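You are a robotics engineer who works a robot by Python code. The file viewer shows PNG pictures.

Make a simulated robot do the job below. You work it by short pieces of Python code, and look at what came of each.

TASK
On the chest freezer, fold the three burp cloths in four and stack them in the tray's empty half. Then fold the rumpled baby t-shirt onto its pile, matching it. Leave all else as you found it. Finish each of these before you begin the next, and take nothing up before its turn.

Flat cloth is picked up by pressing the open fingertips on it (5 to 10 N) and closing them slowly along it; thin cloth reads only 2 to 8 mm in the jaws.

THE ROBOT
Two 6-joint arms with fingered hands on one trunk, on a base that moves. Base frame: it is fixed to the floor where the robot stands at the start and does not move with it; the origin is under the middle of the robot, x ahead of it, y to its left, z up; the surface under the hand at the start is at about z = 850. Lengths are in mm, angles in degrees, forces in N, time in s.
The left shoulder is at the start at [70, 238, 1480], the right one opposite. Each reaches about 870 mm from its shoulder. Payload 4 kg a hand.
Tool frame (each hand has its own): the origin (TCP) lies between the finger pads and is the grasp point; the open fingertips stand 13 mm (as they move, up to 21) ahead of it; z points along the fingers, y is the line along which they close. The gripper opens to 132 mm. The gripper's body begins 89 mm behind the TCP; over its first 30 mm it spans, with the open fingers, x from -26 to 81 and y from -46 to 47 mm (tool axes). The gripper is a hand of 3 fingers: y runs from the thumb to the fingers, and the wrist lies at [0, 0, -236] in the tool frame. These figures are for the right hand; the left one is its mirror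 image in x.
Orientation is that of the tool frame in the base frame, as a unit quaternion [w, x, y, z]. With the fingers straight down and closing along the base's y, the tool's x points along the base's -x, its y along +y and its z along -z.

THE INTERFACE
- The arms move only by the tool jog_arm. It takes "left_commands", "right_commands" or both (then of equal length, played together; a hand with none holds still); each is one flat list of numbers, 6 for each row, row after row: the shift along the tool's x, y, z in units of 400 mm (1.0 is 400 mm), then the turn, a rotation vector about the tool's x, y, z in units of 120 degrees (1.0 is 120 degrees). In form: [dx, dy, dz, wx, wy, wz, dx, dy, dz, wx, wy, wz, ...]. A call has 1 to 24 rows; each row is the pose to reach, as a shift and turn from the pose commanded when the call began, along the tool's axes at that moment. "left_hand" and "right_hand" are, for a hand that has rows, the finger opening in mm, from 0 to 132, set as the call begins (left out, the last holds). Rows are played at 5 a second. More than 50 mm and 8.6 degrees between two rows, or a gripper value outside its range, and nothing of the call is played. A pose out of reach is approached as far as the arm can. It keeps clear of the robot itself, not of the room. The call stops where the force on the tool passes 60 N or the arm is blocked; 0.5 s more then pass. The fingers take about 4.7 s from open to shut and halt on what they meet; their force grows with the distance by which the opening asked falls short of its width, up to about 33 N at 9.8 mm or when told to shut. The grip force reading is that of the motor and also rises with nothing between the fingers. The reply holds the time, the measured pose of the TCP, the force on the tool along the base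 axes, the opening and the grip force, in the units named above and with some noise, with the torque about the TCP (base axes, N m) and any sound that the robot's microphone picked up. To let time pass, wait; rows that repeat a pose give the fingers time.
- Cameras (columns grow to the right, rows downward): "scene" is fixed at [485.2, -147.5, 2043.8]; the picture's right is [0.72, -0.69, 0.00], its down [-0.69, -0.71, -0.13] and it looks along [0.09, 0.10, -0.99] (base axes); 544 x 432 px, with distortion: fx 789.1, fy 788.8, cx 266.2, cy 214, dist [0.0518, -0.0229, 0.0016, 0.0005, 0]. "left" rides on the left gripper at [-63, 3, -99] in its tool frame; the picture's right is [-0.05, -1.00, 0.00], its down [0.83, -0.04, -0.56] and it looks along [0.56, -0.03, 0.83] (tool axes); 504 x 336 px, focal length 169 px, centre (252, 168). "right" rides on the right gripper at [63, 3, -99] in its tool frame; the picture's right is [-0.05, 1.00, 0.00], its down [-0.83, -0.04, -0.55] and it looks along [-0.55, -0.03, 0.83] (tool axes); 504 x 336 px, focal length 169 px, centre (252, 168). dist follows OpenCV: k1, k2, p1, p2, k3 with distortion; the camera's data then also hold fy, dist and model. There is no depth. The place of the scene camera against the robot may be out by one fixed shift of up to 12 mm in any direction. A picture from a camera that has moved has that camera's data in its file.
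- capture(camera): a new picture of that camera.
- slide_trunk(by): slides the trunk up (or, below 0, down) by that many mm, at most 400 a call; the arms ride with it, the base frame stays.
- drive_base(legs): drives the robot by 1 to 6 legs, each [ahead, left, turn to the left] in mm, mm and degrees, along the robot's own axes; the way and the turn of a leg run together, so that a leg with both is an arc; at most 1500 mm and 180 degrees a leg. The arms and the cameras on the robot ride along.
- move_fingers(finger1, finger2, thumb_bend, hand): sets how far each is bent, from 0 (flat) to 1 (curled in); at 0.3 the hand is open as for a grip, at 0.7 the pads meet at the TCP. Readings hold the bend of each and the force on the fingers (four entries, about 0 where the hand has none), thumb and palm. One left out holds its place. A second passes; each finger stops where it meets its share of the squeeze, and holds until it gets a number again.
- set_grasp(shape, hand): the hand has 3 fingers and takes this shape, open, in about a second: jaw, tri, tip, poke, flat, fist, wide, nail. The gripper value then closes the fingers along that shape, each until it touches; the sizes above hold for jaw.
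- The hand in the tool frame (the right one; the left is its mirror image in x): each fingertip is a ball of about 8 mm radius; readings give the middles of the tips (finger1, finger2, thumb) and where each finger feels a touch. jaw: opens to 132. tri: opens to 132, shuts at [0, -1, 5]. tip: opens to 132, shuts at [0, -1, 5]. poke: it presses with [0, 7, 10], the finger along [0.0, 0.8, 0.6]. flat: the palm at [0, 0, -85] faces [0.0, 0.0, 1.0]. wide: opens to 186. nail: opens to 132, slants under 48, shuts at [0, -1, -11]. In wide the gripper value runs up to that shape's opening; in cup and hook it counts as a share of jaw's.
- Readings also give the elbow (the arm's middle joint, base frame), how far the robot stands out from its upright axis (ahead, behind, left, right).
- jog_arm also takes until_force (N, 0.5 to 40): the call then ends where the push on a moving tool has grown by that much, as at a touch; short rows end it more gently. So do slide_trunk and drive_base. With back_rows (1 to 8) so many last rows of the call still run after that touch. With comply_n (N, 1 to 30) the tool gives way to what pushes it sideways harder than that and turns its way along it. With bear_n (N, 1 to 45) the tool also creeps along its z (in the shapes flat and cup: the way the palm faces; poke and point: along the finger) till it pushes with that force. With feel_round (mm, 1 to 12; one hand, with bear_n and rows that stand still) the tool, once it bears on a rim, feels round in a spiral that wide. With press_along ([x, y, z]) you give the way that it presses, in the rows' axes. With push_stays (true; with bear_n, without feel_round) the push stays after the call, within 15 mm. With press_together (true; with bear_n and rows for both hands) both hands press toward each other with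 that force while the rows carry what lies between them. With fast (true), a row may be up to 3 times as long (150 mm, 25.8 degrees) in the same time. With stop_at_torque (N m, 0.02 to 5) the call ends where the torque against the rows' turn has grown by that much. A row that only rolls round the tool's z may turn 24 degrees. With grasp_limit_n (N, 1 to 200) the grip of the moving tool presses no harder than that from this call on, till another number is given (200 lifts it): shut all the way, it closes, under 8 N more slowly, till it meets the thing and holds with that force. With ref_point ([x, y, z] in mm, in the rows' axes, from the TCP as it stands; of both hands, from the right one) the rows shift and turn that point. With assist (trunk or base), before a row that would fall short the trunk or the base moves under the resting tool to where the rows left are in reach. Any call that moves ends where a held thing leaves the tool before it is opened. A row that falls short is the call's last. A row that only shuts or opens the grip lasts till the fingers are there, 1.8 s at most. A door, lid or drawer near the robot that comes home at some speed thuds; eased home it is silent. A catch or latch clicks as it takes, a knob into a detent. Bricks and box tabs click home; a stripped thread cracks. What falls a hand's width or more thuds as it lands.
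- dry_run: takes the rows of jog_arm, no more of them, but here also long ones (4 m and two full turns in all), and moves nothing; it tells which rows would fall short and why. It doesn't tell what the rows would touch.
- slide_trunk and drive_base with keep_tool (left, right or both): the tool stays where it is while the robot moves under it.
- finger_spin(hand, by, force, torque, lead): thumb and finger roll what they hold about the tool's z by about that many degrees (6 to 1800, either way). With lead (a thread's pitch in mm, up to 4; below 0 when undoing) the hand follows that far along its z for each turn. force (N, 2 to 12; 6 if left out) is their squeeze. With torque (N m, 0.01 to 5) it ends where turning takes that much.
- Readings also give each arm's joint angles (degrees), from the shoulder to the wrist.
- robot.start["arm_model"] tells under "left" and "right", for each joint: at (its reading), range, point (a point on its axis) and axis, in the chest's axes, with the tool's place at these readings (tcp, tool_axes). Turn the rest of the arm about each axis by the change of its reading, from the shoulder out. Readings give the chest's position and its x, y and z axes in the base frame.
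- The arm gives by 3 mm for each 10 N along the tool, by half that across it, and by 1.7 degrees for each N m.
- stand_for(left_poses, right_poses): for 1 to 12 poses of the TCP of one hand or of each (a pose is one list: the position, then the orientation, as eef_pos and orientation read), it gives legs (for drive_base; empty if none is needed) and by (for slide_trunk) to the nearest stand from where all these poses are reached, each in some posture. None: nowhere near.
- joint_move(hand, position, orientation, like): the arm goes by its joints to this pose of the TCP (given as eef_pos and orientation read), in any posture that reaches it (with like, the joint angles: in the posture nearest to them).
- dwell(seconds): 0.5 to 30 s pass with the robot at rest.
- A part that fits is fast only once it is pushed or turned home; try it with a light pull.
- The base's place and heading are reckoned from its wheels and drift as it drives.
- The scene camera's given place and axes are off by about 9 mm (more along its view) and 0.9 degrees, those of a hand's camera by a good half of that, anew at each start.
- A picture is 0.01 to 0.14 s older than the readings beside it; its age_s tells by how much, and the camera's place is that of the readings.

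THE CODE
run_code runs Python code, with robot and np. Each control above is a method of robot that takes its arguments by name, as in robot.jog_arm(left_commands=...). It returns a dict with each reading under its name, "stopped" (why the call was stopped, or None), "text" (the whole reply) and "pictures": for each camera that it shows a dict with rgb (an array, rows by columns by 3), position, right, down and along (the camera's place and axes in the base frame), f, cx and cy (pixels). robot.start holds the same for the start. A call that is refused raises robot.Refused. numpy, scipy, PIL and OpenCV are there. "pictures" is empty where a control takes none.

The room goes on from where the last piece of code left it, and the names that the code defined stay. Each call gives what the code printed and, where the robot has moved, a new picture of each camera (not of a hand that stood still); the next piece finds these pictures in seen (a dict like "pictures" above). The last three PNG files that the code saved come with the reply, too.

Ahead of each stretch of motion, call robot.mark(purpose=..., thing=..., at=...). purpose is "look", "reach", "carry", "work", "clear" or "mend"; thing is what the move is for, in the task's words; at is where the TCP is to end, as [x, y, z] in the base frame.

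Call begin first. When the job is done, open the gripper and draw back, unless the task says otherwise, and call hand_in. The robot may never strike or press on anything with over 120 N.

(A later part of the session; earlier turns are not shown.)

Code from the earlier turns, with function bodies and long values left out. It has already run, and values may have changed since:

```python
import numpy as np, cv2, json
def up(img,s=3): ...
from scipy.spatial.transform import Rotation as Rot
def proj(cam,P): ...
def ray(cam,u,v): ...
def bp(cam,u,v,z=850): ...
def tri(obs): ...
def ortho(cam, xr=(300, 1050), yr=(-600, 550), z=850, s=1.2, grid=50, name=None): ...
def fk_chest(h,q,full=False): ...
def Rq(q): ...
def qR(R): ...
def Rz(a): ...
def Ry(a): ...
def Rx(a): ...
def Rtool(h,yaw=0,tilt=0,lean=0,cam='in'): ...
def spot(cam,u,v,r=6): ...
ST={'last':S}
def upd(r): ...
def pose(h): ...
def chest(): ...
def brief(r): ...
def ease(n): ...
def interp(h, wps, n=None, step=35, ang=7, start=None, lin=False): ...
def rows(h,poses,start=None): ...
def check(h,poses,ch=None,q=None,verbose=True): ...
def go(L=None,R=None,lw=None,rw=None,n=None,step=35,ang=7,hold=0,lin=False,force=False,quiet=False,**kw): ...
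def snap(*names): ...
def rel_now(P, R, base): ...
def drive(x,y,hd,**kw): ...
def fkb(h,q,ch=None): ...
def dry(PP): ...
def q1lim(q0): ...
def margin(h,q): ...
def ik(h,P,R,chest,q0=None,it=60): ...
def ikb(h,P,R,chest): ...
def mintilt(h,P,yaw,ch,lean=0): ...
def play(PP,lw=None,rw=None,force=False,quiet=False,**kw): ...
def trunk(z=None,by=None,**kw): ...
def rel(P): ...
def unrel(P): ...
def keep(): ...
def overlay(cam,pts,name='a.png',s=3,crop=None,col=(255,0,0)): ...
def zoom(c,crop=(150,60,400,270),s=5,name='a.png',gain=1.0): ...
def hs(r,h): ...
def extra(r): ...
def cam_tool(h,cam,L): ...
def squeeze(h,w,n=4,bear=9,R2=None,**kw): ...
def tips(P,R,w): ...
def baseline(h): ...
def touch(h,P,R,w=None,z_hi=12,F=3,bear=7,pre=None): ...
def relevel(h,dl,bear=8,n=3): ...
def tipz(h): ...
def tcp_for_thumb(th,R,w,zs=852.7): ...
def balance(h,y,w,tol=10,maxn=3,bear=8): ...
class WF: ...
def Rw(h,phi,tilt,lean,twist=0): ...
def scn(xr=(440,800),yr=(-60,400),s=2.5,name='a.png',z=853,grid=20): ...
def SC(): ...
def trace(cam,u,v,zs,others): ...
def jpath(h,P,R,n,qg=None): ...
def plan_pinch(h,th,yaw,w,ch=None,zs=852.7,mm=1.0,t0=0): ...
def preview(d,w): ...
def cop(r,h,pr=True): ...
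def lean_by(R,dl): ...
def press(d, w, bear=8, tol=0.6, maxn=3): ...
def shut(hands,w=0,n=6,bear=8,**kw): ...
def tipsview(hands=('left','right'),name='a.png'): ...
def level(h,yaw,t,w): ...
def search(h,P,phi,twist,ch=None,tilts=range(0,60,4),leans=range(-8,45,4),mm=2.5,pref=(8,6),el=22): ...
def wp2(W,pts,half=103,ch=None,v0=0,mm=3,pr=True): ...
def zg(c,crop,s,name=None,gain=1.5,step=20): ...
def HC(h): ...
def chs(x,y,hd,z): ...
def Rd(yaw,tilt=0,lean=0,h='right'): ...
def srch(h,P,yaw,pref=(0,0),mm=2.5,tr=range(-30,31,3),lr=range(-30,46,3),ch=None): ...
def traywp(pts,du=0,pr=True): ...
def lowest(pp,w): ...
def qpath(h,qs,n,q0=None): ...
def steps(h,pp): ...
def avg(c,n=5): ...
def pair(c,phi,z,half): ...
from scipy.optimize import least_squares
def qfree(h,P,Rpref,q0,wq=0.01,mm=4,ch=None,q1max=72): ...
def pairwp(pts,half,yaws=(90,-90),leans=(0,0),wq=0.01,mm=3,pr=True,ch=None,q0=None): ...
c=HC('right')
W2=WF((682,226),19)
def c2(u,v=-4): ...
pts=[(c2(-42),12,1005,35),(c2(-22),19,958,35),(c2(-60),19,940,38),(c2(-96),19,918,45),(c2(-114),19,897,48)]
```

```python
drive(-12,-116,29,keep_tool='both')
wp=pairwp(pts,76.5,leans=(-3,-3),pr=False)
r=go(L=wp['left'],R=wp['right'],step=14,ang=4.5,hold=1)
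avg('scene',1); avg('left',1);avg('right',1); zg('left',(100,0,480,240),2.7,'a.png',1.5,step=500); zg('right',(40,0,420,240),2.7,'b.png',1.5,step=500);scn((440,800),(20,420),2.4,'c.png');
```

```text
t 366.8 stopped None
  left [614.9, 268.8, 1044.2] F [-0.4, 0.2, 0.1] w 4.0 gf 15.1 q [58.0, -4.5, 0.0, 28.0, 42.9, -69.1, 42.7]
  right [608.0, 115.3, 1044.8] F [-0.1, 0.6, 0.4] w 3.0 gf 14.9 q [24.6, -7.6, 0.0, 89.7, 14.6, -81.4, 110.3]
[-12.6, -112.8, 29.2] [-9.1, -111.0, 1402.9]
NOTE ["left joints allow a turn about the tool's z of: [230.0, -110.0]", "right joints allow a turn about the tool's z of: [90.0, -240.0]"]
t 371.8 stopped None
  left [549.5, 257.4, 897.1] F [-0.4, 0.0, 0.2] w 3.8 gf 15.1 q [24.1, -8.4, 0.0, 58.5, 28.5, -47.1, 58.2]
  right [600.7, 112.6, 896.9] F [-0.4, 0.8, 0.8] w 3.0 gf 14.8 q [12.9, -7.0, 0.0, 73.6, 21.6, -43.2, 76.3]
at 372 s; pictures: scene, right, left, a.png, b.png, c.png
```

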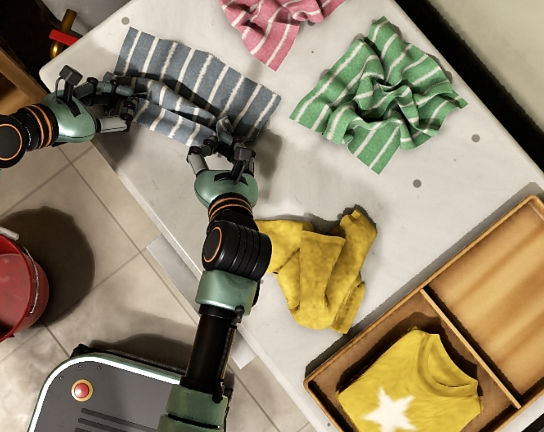

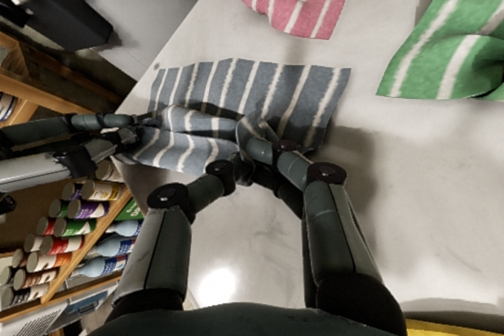

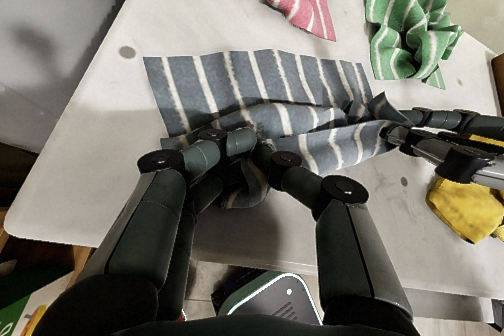

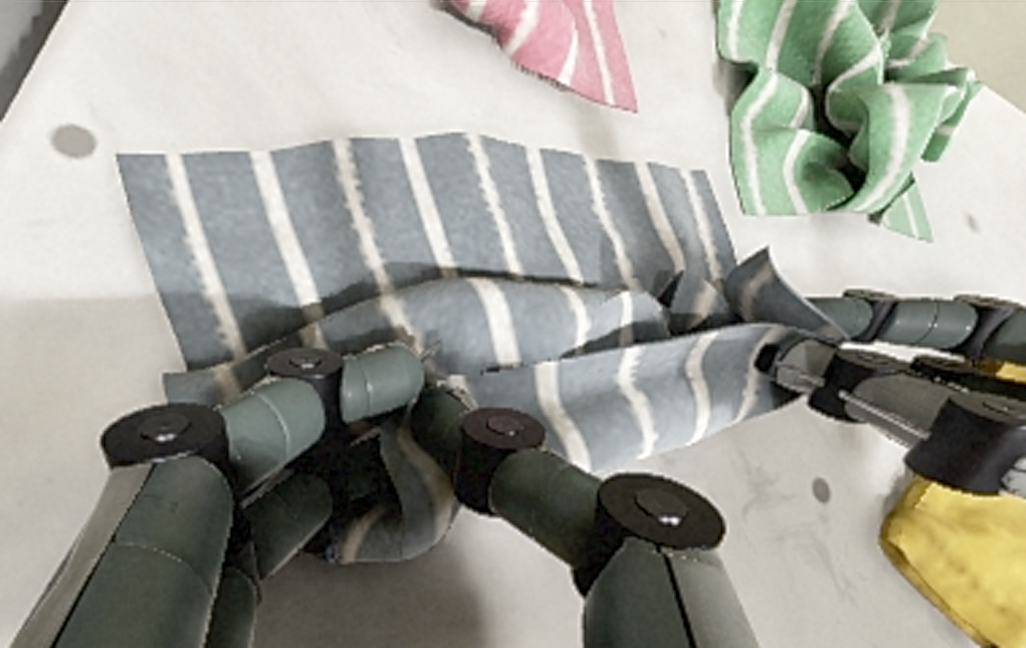

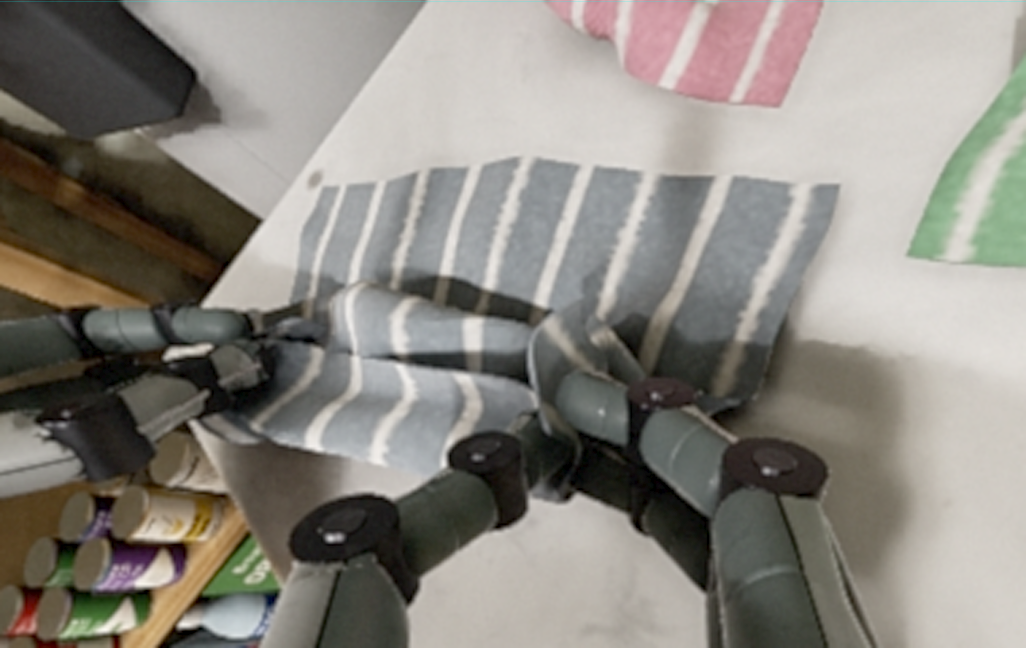

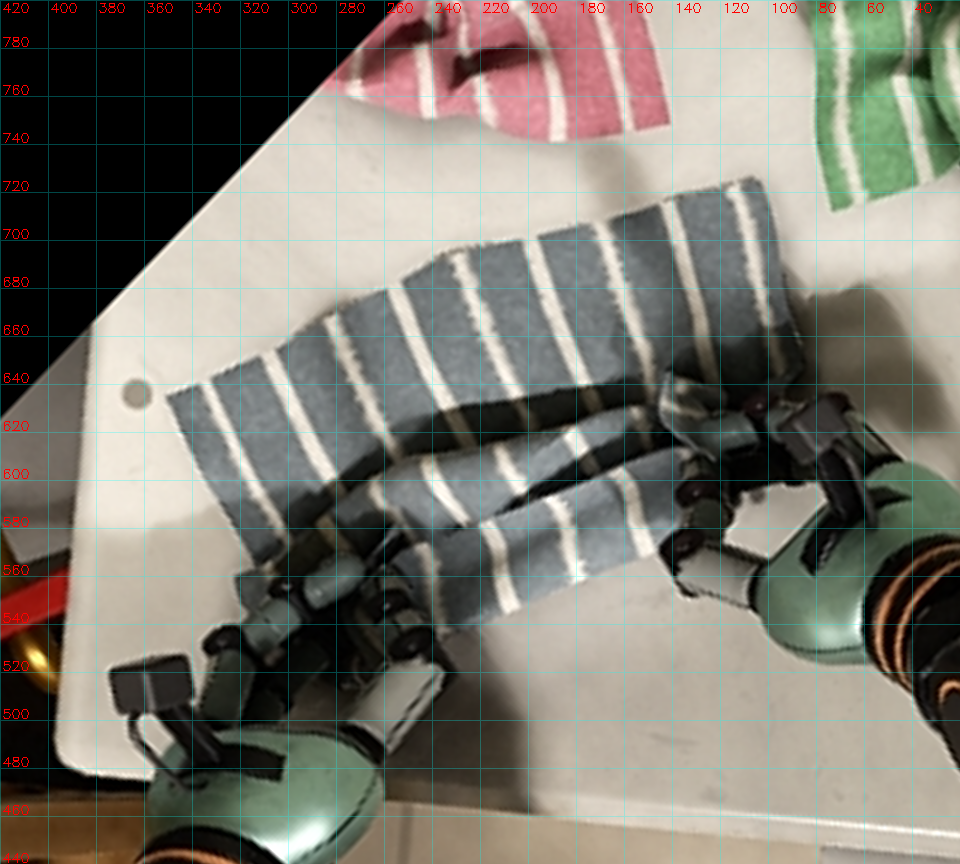

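```python
wp=pairwp([(c2(-150,-8),15,900,52)],77,leans=(-3,-3))
r=go(L=wp['left'],R=wp['right'],step=12,ang=4.5)
robot.mark(purpose='clear',thing='blue burp cloth',at=[470,270,960])
PL,PR=pose('left')[0],pose('right')[0]; d=W2.p(-1,0,0)-W2.p(0,0,0)
r=go(L=[(PL+d*6+[0,4,2],None)],R=[(PR+d*6+[0,-4,2],None)],lw=50,rw=50,n=3,hold=5,quiet=True)
wp=pairwp([(c2(-195,-8),15,925,40),(c2(-195,-8),15,975,15)],112,leans=(-3,-3))
r=go(L=wp['left'],R=wp['right'],step=20,ang=6)
avg('scene',1); avg('left',1);avg('right',1); scn((440,800),(20,420),2.4,'c.png');
```

```text
l [523. 244. 900.] 0.1 19 [16, -7, 0, 65, 43, -42, 42] [ 0.82 -0.17 -0.54] | r [563.  95. 900.] 0.2 31 [3, -7, 0, 82, 30, -38, 69] [ 0.46  0.69 -0.56] | 
NOTE ["left joints allow a turn about the tool's z of: [210.0, -130.0]", "right joints allow a turn about the tool's z of: [100.0, -240.0]"]
t 373.2 stopped None
  left [522.5, 243.7, 900.5] F [-0.1, 0.1, -0.1] w 3.8 gf 14.7 q [14.8, -6.9, 0.0, 66.9, 43.0, -42.6, 41.8]
  right [562.9, 95.0, 900.2] F [-0.2, 1.0, 0.5] w 3.0 gf 15.1 q [2.8, -7.1, 0.0, 82.6, 30.0, -38.1, 69.0]
l [471. 263. 925.] 0.1 13 [11, -7, 0, 84, 22, -60, 64] [ 0.69 -0.1  -0.72] | r [529.  47. 925.] 0.2 25 [-1, -7, 0, 99, 15, -60, 88] [ 0.37  0.57 -0.73] | 
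l [471. 263. 975.] 0.1 11 [32, -10, 0, 71, 6, -95, 80] [ 0.25 -0.17 -0.95] | r [529.  47. 975.] 0.1 19 [18, -7, 0, 92, 11, -98, 105] [ 0.03  0.36 -0.93] | 
NOTE ["left joints allow a turn about the tool's z of: [250.0, -90.0]", "right joints allow a turn about the tool's z of: [60.0, -270.0]"]
t 377.1 stopped None
  left [471.9, 263.6, 974.7] F [-0.1, -0.2, 0.0] w 49.8 gf 0.2 q [31.6, -10.4, 0.0, 73.0, 6.2, -95.8, 79.8]
  right [528.5, 46.7, 975.1] F [0.0, 0.3, 0.3] w 50.0 gf 0.1 q [17.7, -7.5, 0.0, 93.8, 10.2, -98.9, 105.1]
at 377 s; pictures: scene, right, left, c.png
```

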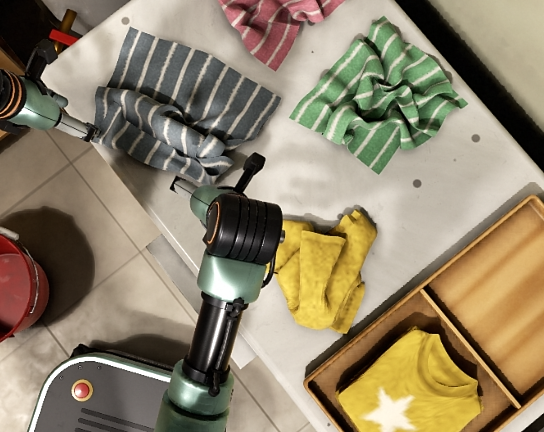

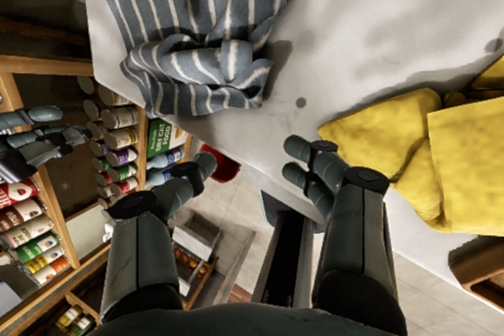

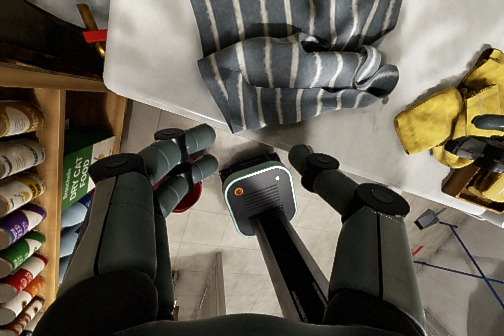

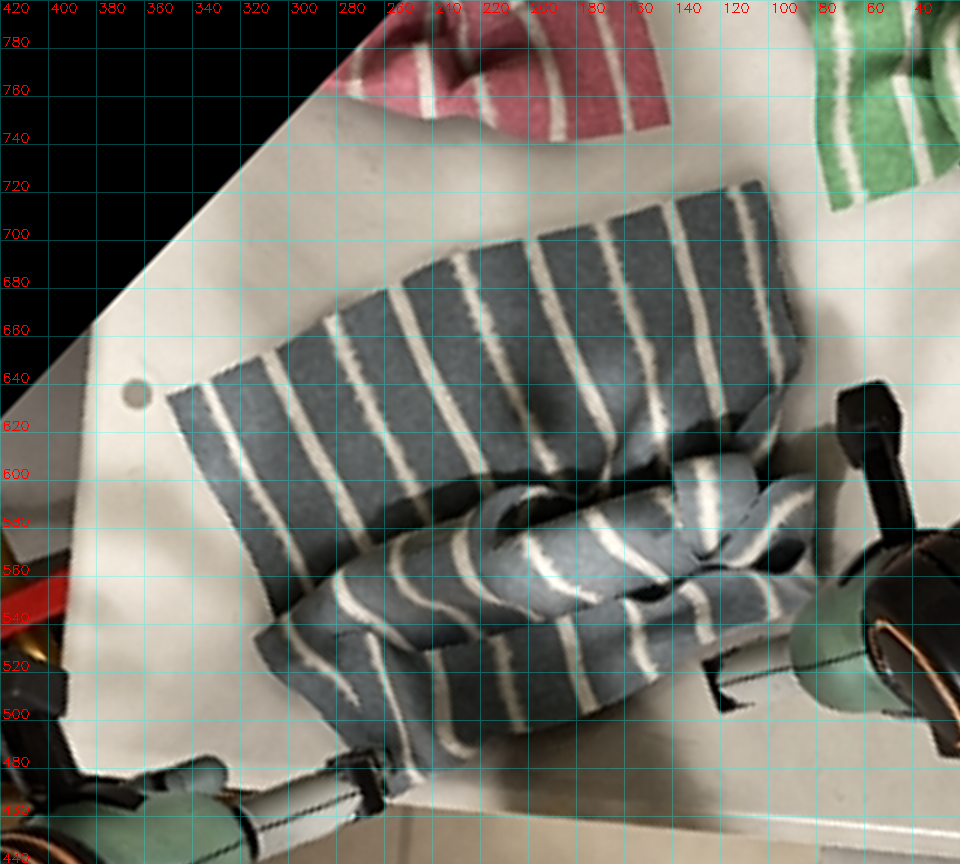

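```python
avg('left',4);avg('right',4);avg('scene',4); zg('left',(180,0,420,150),4.3,'a.png',1.5,step=500); zg('right',(105,0,305,130),5.2,'b.png',1.5,step=500);zg('scene',(80,70,260,200),5.8,'c.png',1.5,step=500);
```

```text
at 377 s; pictures: a.png, b.png, c.png
```

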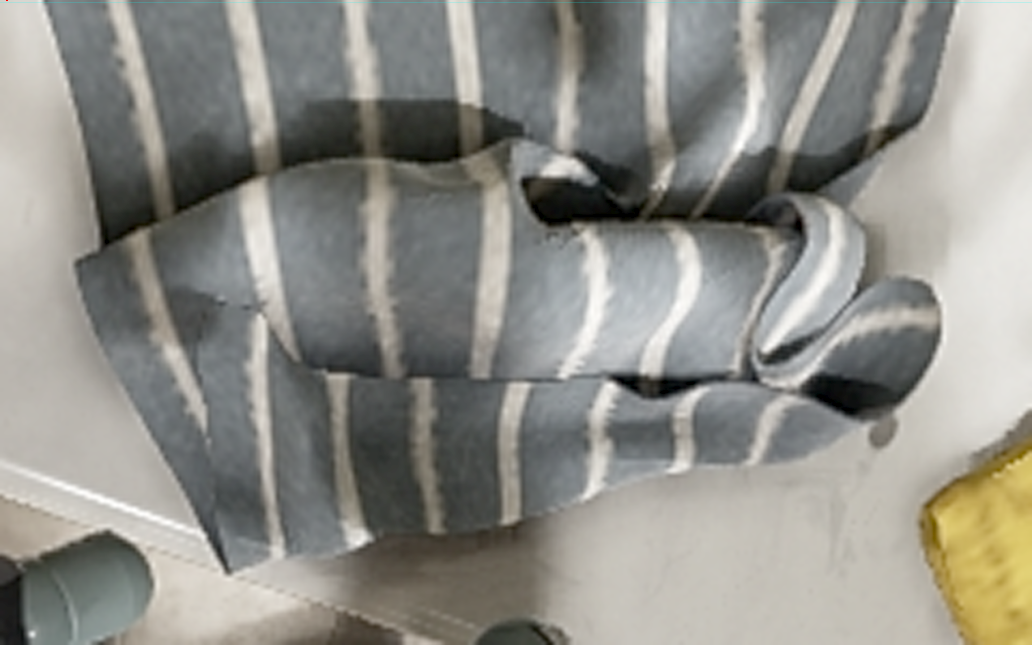

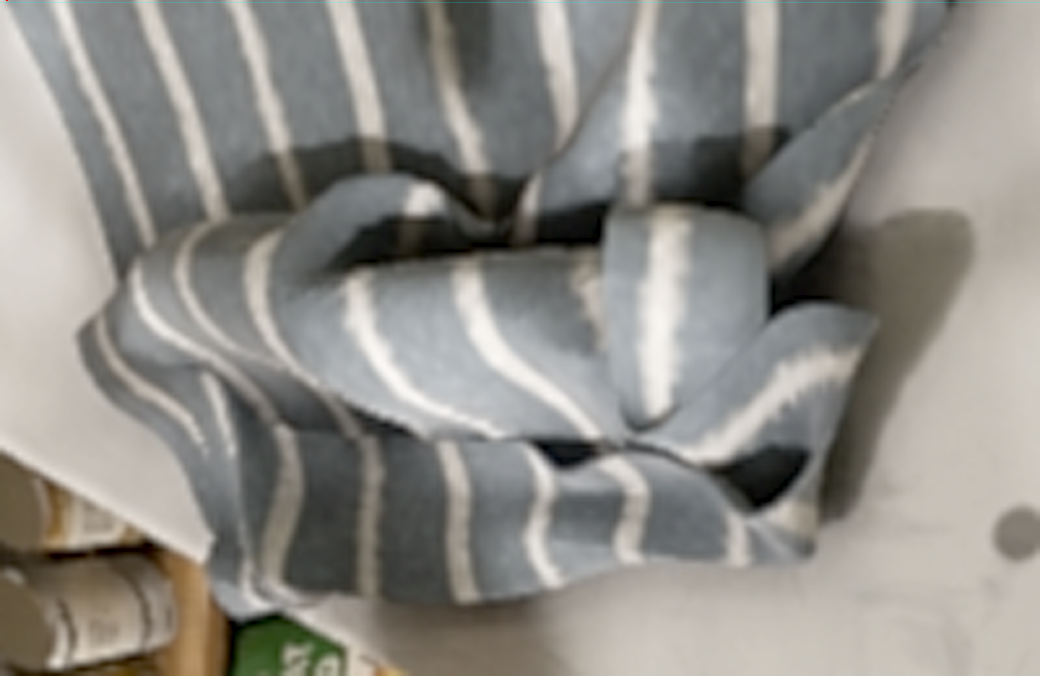

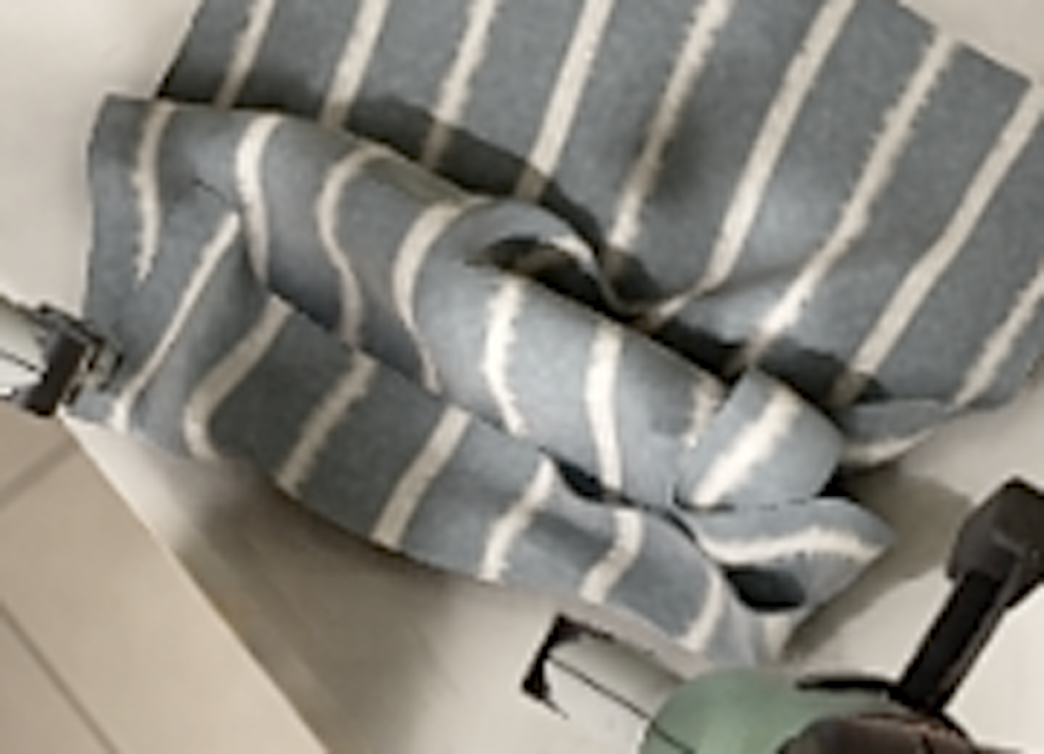

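```python
def U(a): return np.array([np.cos(np.radians(a)),np.sin(np.radians(a))])
w=40
def corner_pinch(h,C,yaw,inn=22,dep=11,w=40,far=True,ch=None,zs=852.7,mm=1.5):
    # yaw: heading thumb->fingers ; far: fingers at the corner
    side=U(yaw-90) if h=='left' else U(yaw+90)
    c=np.array(C[:2])+side*inn+U(yaw)*(dep+w/2+8.5)*(-1 if far else 1)
    return plan_pinch(h,c-U(yaw)*(w/2+8.5),yaw,w,ch=ch,zs=zs,mm=mm)
for cz in (1370,1350,1330):
  for b in ((95,-72,27.5),(98,-72,26)):
    ch=chs(*b,cz); a=corner_pinch('left',(636,348),26,ch=ch); c=corner_pinch('right',(724,104),11,ch=ch)
    print(cz,b,a and (a[0].round(),a[2]),c and (c[0].round(),c[2]))
```

```text
1370 (95, -72, 27.5) (array([610., 311., 866.]), 2) (array([681., 118., 866.]), 0)
1370 (98, -72, 26) (array([610., 311., 866.]), 0) (array([681., 117., 868.]), 12)
1350 (95, -72, 27.5) (array([610., 311., 866.]), 0) (array([681., 118., 867.]), 4)
1350 (98, -72, 26) (array([610., 311., 866.]), 0) (array([681., 117., 868.]), 14)
1330 (95, -72, 27.5) (array([610., 311., 866.]), 0) (array([681., 118., 867.]), 6)
1330 (98, -72, 26) (array([610., 311., 866.]), 0) (array([681., 117., 868.]), 14)
at 377 s; pictures: none, as the robot has not moved
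```

```python
ch=chs(95,-72,27.7,1365); aL=corner_pinch('left',(636,348),26,ch=ch); aR=corner_pinch('right',(724,104),11,ch=ch)
robot.mark(purpose='reach',thing='blue burp cloth: both far corners',at=aL[0].tolist())
def pre(P,R,b):  # pose now that the drive to stand b turns into (P,R)
    b0=ST['last']['robot x, y, heading']; Rr=Rz(b0[2]-b[2]); return Rr@(np.array(P,float)-[b[0],b[1],0])+[b0[0],b0[1],0],Rr@R
b=(95,-72,27.7)
pL=pre(aL[0]+[-25,5,105],Rtool('left',26,6,6),b); pR=pre(aR[0]+[-25,-25,105],Rtool('right',11,6,6),b)
r=go(L=[pL],R=[pR],lw=40,rw=40)
drive(*b); trunk(1365)
r=go(L=[(aL[0]+[0,0,22],aL[1])],R=[(aR[0]+[0,0,22],aR[1])],step=16,hold=1)
preview({'left':aL[:2],'right':aR[:2]},w)
```

```text
left n 14 worst margin (2.5, 13, array([ 36., -12.,   0.,  66.,  -4., -96.,   4.]))
right n 14 worst margin (-3.7, 13, array([  26.,  -15.,    0.,   81.,  -11., -100.,   20.]))
Traceback (most recent call last):
  File "code163", line 7, in <module>
    r=go(L=[pL],R=[pR],lw=40,rw=40)
  File "code7", line 52, in go
    return play(PP,lw,rw,force,quiet,**kw)
  File "code13", line 9, in play
    raise Exception(d['text'])
Exception: right hand would fall short: row 9, 10, 11, 12, 13, 14 (row 9: the arm would meet the robot's body; short by 3.0 mm and 9.0 degrees; no clear posture reaches the last pose from here; it does with the base 71.0 mm ahead and 71.0 to the left; it does with the tool turned by [-3.0, 15.0, 2.0] degrees about the base axes; with assist the robot looks for a place from which the rows are in reach)
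left fingertips at the last pose, as now bent (base frame): [[502.0, 292.0, 972.0], [492.0, 313.0, 968.0], [438.0, 272.0, 964.0]]
right fingertips at the last pose, as now bent (base frame): [[574.0, 86.0, 972.0], [579.0, 63.0, 969.0], [511.0, 60.0, 964.0]]
at 377 s; pictures: scene
```

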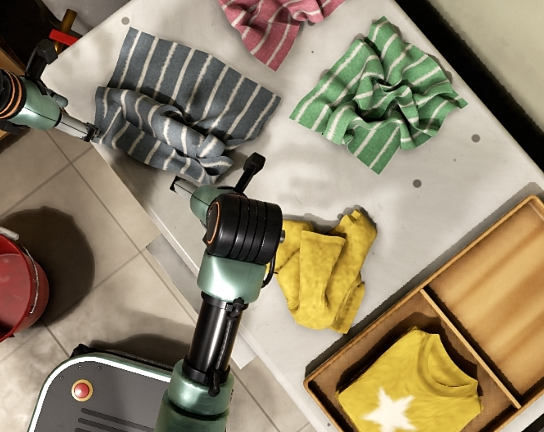

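```python
def qfix(h,pp,mm=3,ch=None,wq=0.002):
    ch=ch or chest(); q=np.array(ST['last'][h+'_joint angles'],float); out=[]; dev=[]
    for p,r_ in pp:
        q1,e,m=ik(h,p,r_,ch,q)
        if e<1 and m>=mm-0.5 and q1[3]>=24: q=q1; out.append((p,r_)); dev.append(0); continue
        idx=[0,1,3,4,5,6]; q0=q.copy()
        def res(x):
            qq=q0.copy(); qq[idx]=x; a,b=fkb(h,qq,ch)
            return np.r_[(a-p)*6,np.degrees(Rot.from_matrix(b@r_.T).as_rotvec()),np.sqrt(wq)*(qq-q0)[idx],30*max(0,mm-margin(h,qq)),10*max(0,26-qq[3])]
        o=least_squares(res,q0[idx],max_nfev=80); q=q0.copy(); q[idx]=o.x; a,b=fkb(h,q,ch)
        out.append((p,b)); dev.append(round(np.degrees(Rot.from_matrix(b@r_.T).magnitude())))
    return out,dev
def goq(L=None,R=None,lw=None,rw=None,n=None,step=35,ang=6.5,hold=0,mm=3,test=False,**kw):
    W_={h:w_ for h,w_ in (('left',L),('right',R)) if w_ is not None}
    if n is None: n=max(len(interp(h,w_,step=step,ang=ang)) for h,w_ in W_.items())
    for it in range(4):
        PP={}; bad=False
        for h,w_ in W_.items():
            PP[h],dev=qfix(h,interp(h,w_,n,step=step,ang=ang),mm); st=steps(h,PP[h])
            if max(dev)>0: print(h,'dev max',max(dev),'end',dev[-1],st)
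            bad|=st[0]>49 or st[1]>8.4
        if not bad: break
        n=int(n*1.3)+1
    if test: return PP
    for h in PP: PP[h]+=[PP[h][-1]]*hold
    return play(PP,lw,rw,**kw)
r=goq(L=[pL],R=[pR],lw=40,rw=40)
drive(*b); trunk(1365)
r=goq(L=[(aL[0]+[0,0,22],aL[1])],R=[(aR[0]+[0,0,22],aR[1])],step=16,hold=1,mm=1.5)
preview({'left':aL[:2],'right':aR[:2]},w)
```

```text
left dev max 1 end 1 (np.float64(2.1), np.float64(6.4))
right dev max 10 end 10 (np.float64(2.1), np.float64(7.1))
NOTE ["left joints allow a turn about the tool's z of: [170.0, -160.0]", "right joints allow a turn about the tool's z of: [150.0, -190.0]"]
t 380.6 stopped None
  left [466.7, 287.3, 971.8] F [0.1, -0.5, 0.0] w 39.5 gf 0.0 q [35.3, -11.4, 0.0, 67.5, -3.1, -97.2, 3.4]
  right [544.0, 66.7, 971.8] F [0.3, 0.6, 0.4] w 39.5 gf 0.1 q [29.5, -10.1, 0.0, 76.9, 3.4, -103.4, 21.0]
t 382.5 stopped None
  left [585.1, 315.1, 972.2] F [-0.3, -0.4, -0.5] w 39.5 gf 0.0 q [35.3, -11.4, 0.0, 67.7, -3.1, -97.3, 3.5]
  right [656.6, 91.9, 972.0] F [0.4, 0.3, 0.2] w 39.5 gf 0.0 q [29.4, -10.1, 0.0, 77.1, 3.4, -103.4, 21.1]
[96.3, -73.9, 27.5] [98.8, -70.6, 1402.9]
chest [98.0, -70.9, 1365.2] None
NOTE ["left joints allow a turn about the tool's z of: [180.0, -160.0]", "right joints allow a turn about the tool's z of: [140.0, -190.0]"]
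t 385.3 stopped None
  left [610.4, 311.4, 887.3] F [0.0, -0.3, -0.1] w 39.5 gf 0.1 q [49.1, -12.4, 0.0, 35.2, -6.2, -84.6, 8.4]
  right [681.7, 118.8, 887.8] F [0.3, 0.3, 0.3] w 39.5 gf 0.1 q [41.6, -14.1, 0.0, 48.1, -10.1, -91.2, 26.2]
at 385 s; pictures: scene, right, left, a.png
```

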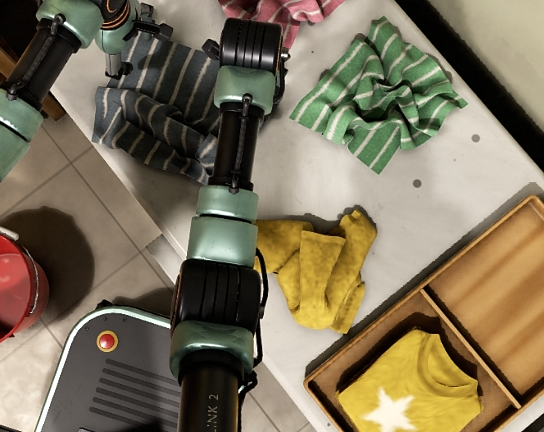

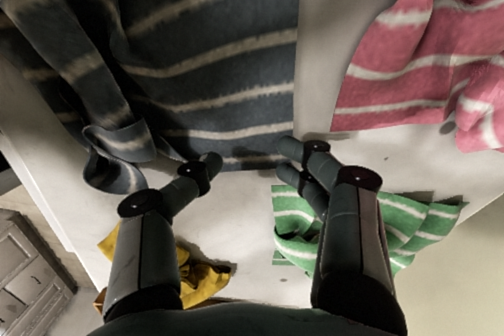

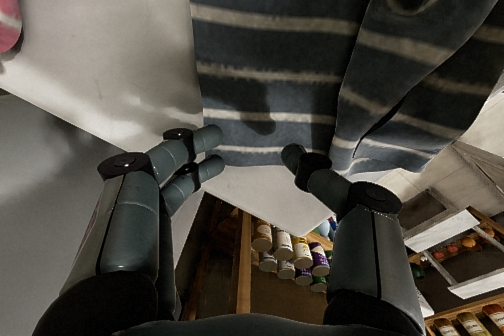

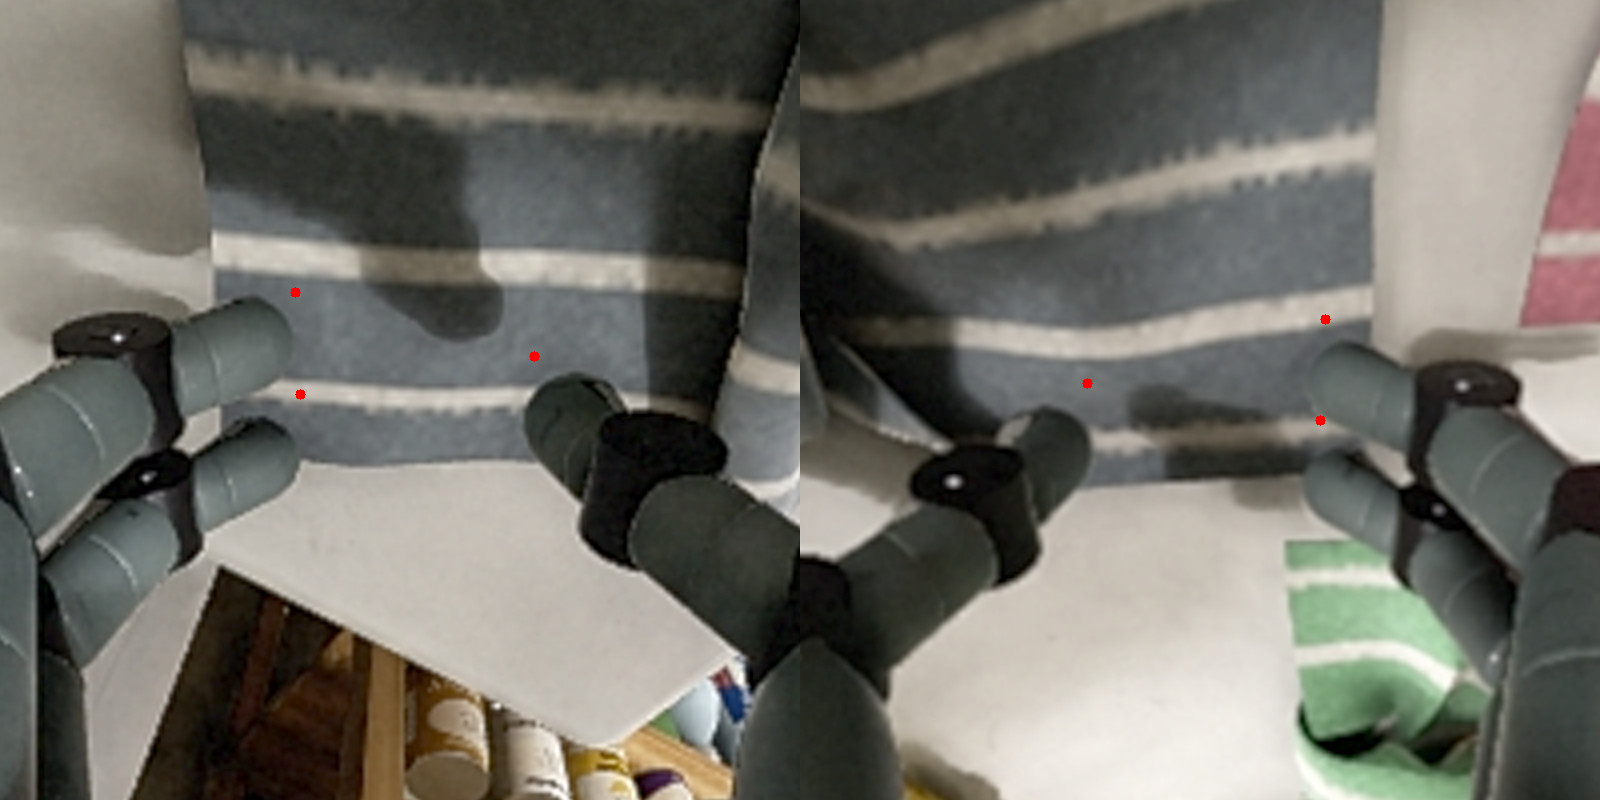

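```python
def off(P,a,d): return P+np.r_[U(a)*d,0]
PLp=off(off(aL[0],26,7),116,4); PRp=off(off(aR[0],11,1),-79,3)
press({'left':(PLp,aL[1]),'right':(PRp,aR[1])},w)
r=shut(['left','right'],16,4,grasp_limit_n=15)
tipsview()
```

```text
left cop 22.2 Fz -3.8 z 865.5 lean 0.4 w 39.9 ff [0.0, 0.0, 0.0, 0.0, 0.0, 0.0]
   right cop 19.2 Fz -13.5 z 865.2 lean -0.2 w 39.3 ff [0.1, 0.0, 0.0, 0.0, 0.0, 0.1]
   left cop -9.7 Fz -7.8 z 864.9 lean 1.0 w 40.5 ff [0.0, 0.0, 0.0, 0.1, 0.0, 0.1]
   right cop 29.7 Fz -9.4 z 866.2 lean 0.4 w 38.0 ff [0.0, 0.0, 0.1, 0.0, 0.2, 0.1]
   left cop -22.2 Fz -8.5 z 865.3 lean 0.8 w 39.5 ff [0.0, 0.1, 0.0, 0.0, 0.1, 0.1]
   right cop 13.9 Fz -7.4 z 865.7 lean 1.2 w 40.5 ff [0.1, 0.0, 0.0, 0.1, 0.0, 0.0]
   left cop 21.7 Fz -7.1 z 865.3 lean 0.5 w 40.7 ff [0.0, 0.0, 0.1, 0.1, 0.1, 0.0]
   right cop 6.4 Fz -7.7 z 865.9 lean 1.2 w 39.1 ff [0.1, 0.0, 0.0, 0.0, 0.0, 0.0]
['left hand out of reach, approached as far as the arm can: row 2 (row 2: the arm is stretched; short by 0.0 mm and 0.0 degrees)'] 392.2
left [612.9, 315.7, 863.5] F [0.0, -0.4, 6.1] w 9.7 gf 0.9 ff [0.0, 0.1, 0.1, 0.1, 0.1, 0.1] tips [[-11.9, 10.3, 4.0], [12.3, 7.7, 3.1], [0.0, -11.4, 2.6]] touch None
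right [682.7, 115.9, 864.4] F [-0.1, -0.7, 9.5] w 10.1 gf 0.6 ff [0.0, 0.1, 0.0, 0.0, 0.0, 0.0] tips [[11.7, 9.9, 3.0], [-11.3, 10.1, 3.5], [0.4, -9.8, 1.8]] touch None
at 392 s; pictures: scene, right, left, a.png
```

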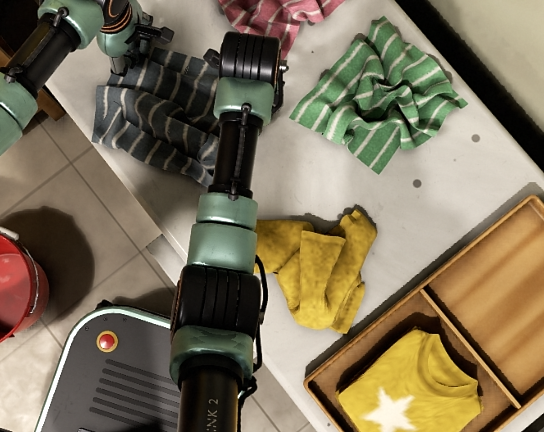

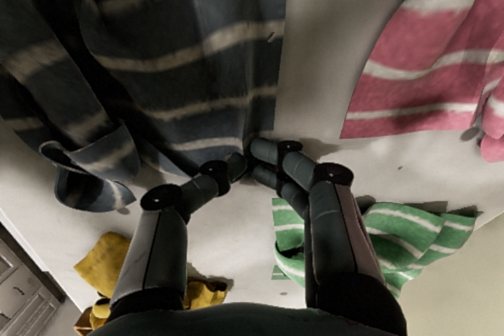

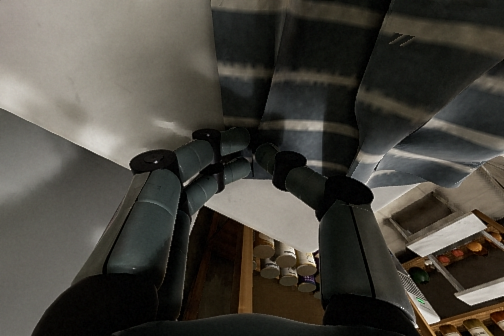

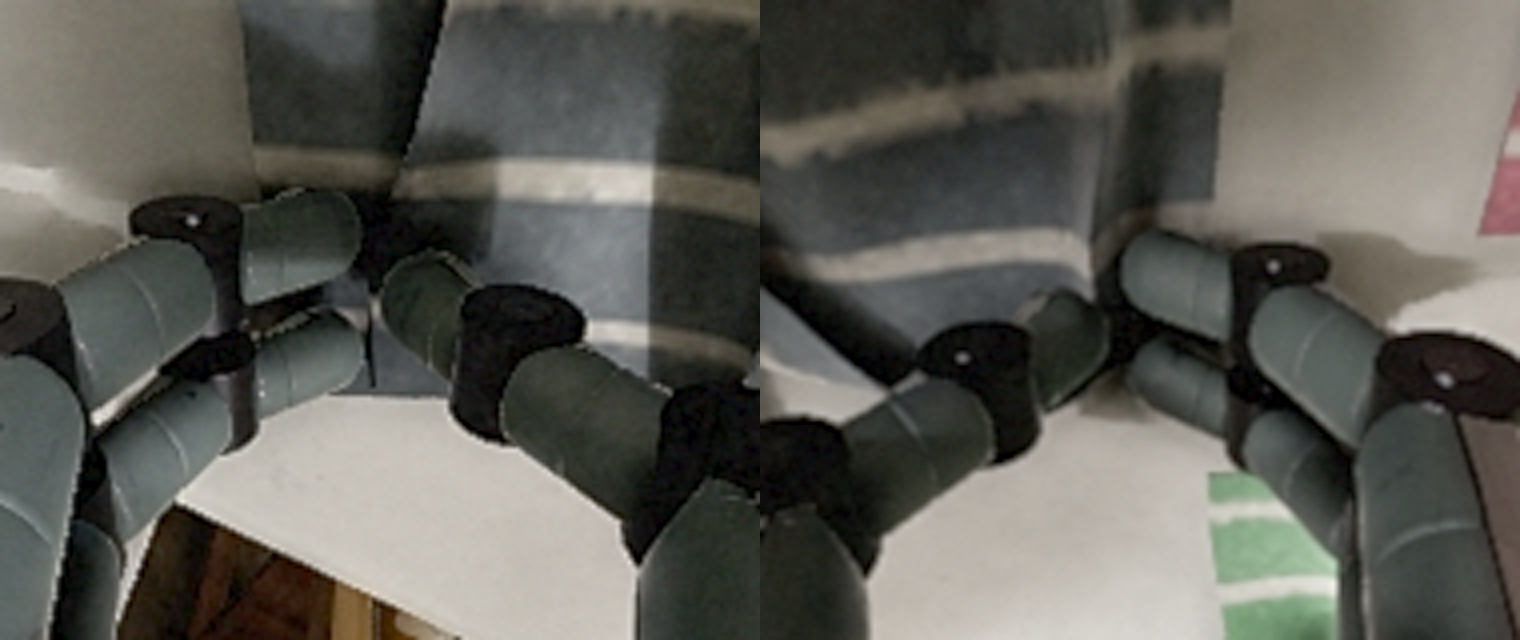

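```python
r=shut(['left','right'],0,4,bear=5,grasp_limit_n=15)
robot.mark(purpose='work',thing='blue burp cloth: lift and shake out',at=[600,300,1000])
r=goq(L=[(pose('left')[0]+[-10,-5,50],None)],R=[(pose('right')[0]+[-10,-5,50],None)],step=12,mm=1.5)
tipsview(); print(np.linalg.norm(pose('left')[0]-pose('right')[0]))
```

```text
[] 393.4
left [613.2, 316.2, 862.0] F [-0.3, -0.8, 6.3] w 4.2 gf 15.0 ff [0.1, 0.1, 0.1, 0.0, 0.1, 0.1] tips [[-11.7, 1.2, 1.6], [11.9, 2.4, 2.4], [-0.7, -2.9, -0.2]] touch None
right [682.4, 115.5, 863.4] F [0.9, 1.0, 4.4] w 8.4 gf 14.7 ff [0.0, 0.0, 0.0, 0.1, 0.0, 0.0] tips [[11.7, 6.6, 3.0], [-12.4, 7.6, 3.0], [0.2, -8.3, 0.8]] touch None
left dev max 1 end 0 (np.float64(12.7), np.float64(1.1))
right dev max 4 end 4 (np.float64(12.7), np.float64(1.1))
NOTE ["left joints allow a turn about the tool's z of: [180.0, -160.0]", "right joints allow a turn about the tool's z of: [140.0, -190.0]"]
t 394.9 stopped None
  left [600.5, 310.1, 910.7] F [0.0, -0.7, 0.1] w 0.0 gf 15.4 q [44.7, -12.8, 0.0, 47.2, -7.0, -92.3, 7.1]
  right [672.2, 110.3, 911.5] F [0.0, 0.8, 0.1] w 8.0 gf 15.1 q [38.6, -13.9, 0.0, 57.6, -8.6, -98.2, 24.1]
212.27710663187403
at 395 s; pictures: scene, right, left, a.png
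```

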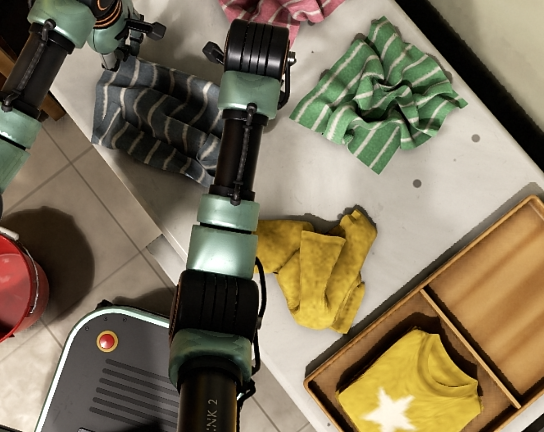

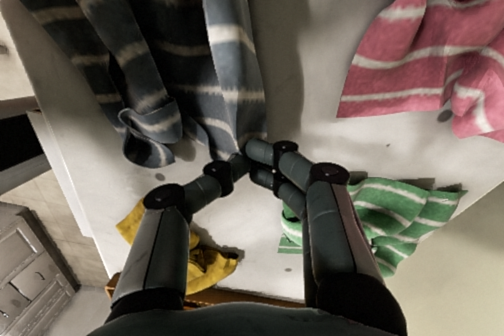

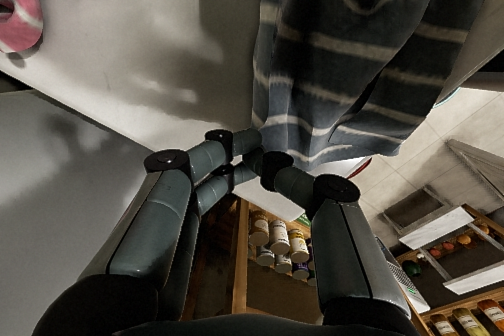

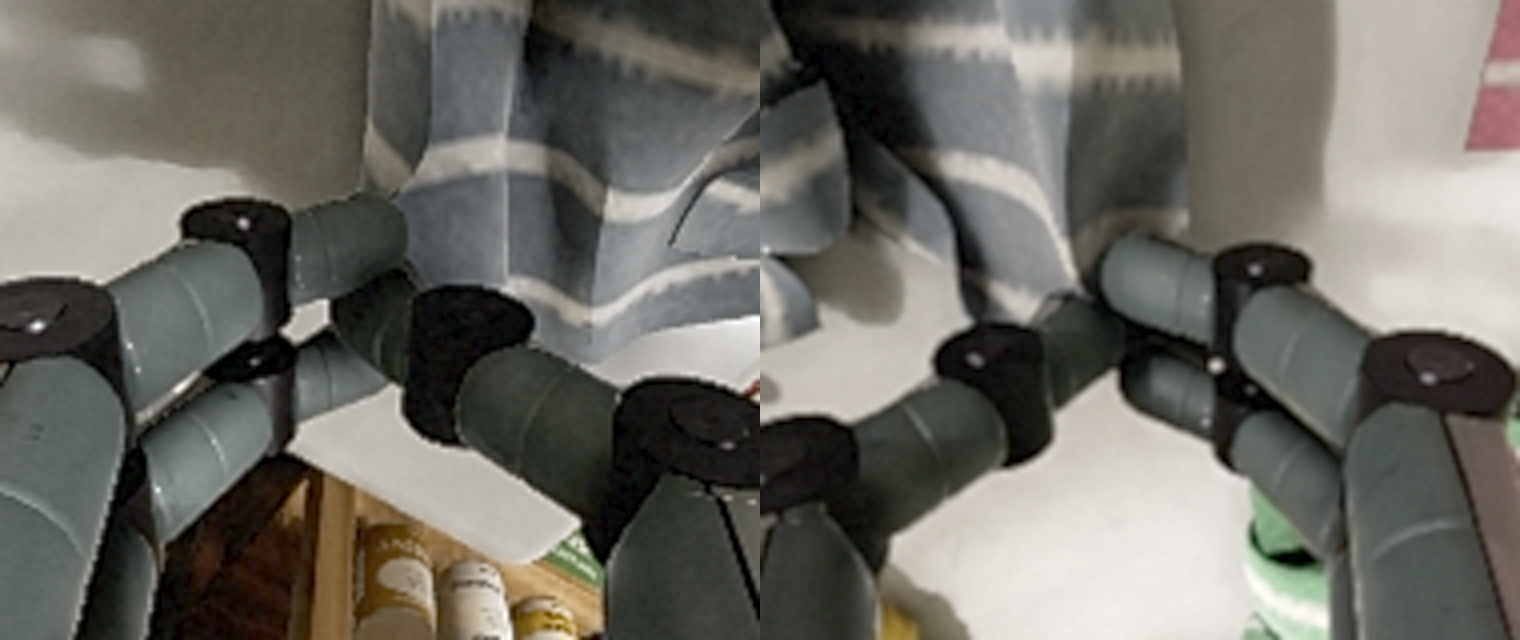

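```python
def hp(c,phi,z,half,fw=0,tw=(0,0),tl=(4,4)):
    PL,PR=pair(c,phi,z,half); return (PL,Rw('left',phi,tl[0],fw,tw[0])),(PR,Rw('right',phi,tl[1],fw,tw[1]))
def hpath(pts,half,tw=(5,-5),tl=(4,4)):
    o=[hp(p[0],p[1],p[2],half,p[3] if len(p)>3 else 0,tw,tl) for p in pts]; return [a for a,_ in o],[b for _,b in o]
L_,R_=hpath([((590,195),17,1000,8)],107)
r=goq(L=L_,R=R_,step=14,mm=2)
tipsview(); avg('scene',1); zg('scene',(40,20,280,230),4,'b.png',1.5,step=500);
```

```text
left dev max 6 end 6 (np.float64(13.8), np.float64(1.9))
right dev max 19 end 19 (np.float64(14.4), np.float64(4.1))
NOTE ["left joints allow a turn about the tool's z of: [170.0, -170.0]", "right joints allow a turn about the tool's z of: [140.0, -190.0]"]
t 397.8 stopped None
  left [559.4, 297.2, 999.5] F [-0.2, -0.2, 0.1] w 0.0 gf 15.1 q [33.6, -12.2, 0.0, 82.3, -0.4, -111.4, 0.1]
  right [620.9, 92.1, 1000.7] F [0.5, 0.5, 0.2] w 8.0 gf 15.2 q [26.3, -9.8, 0.0, 92.8, 12.6, -114.1, 23.5]
at 399 s; pictures: scene, right, left, a.png, b.png
```

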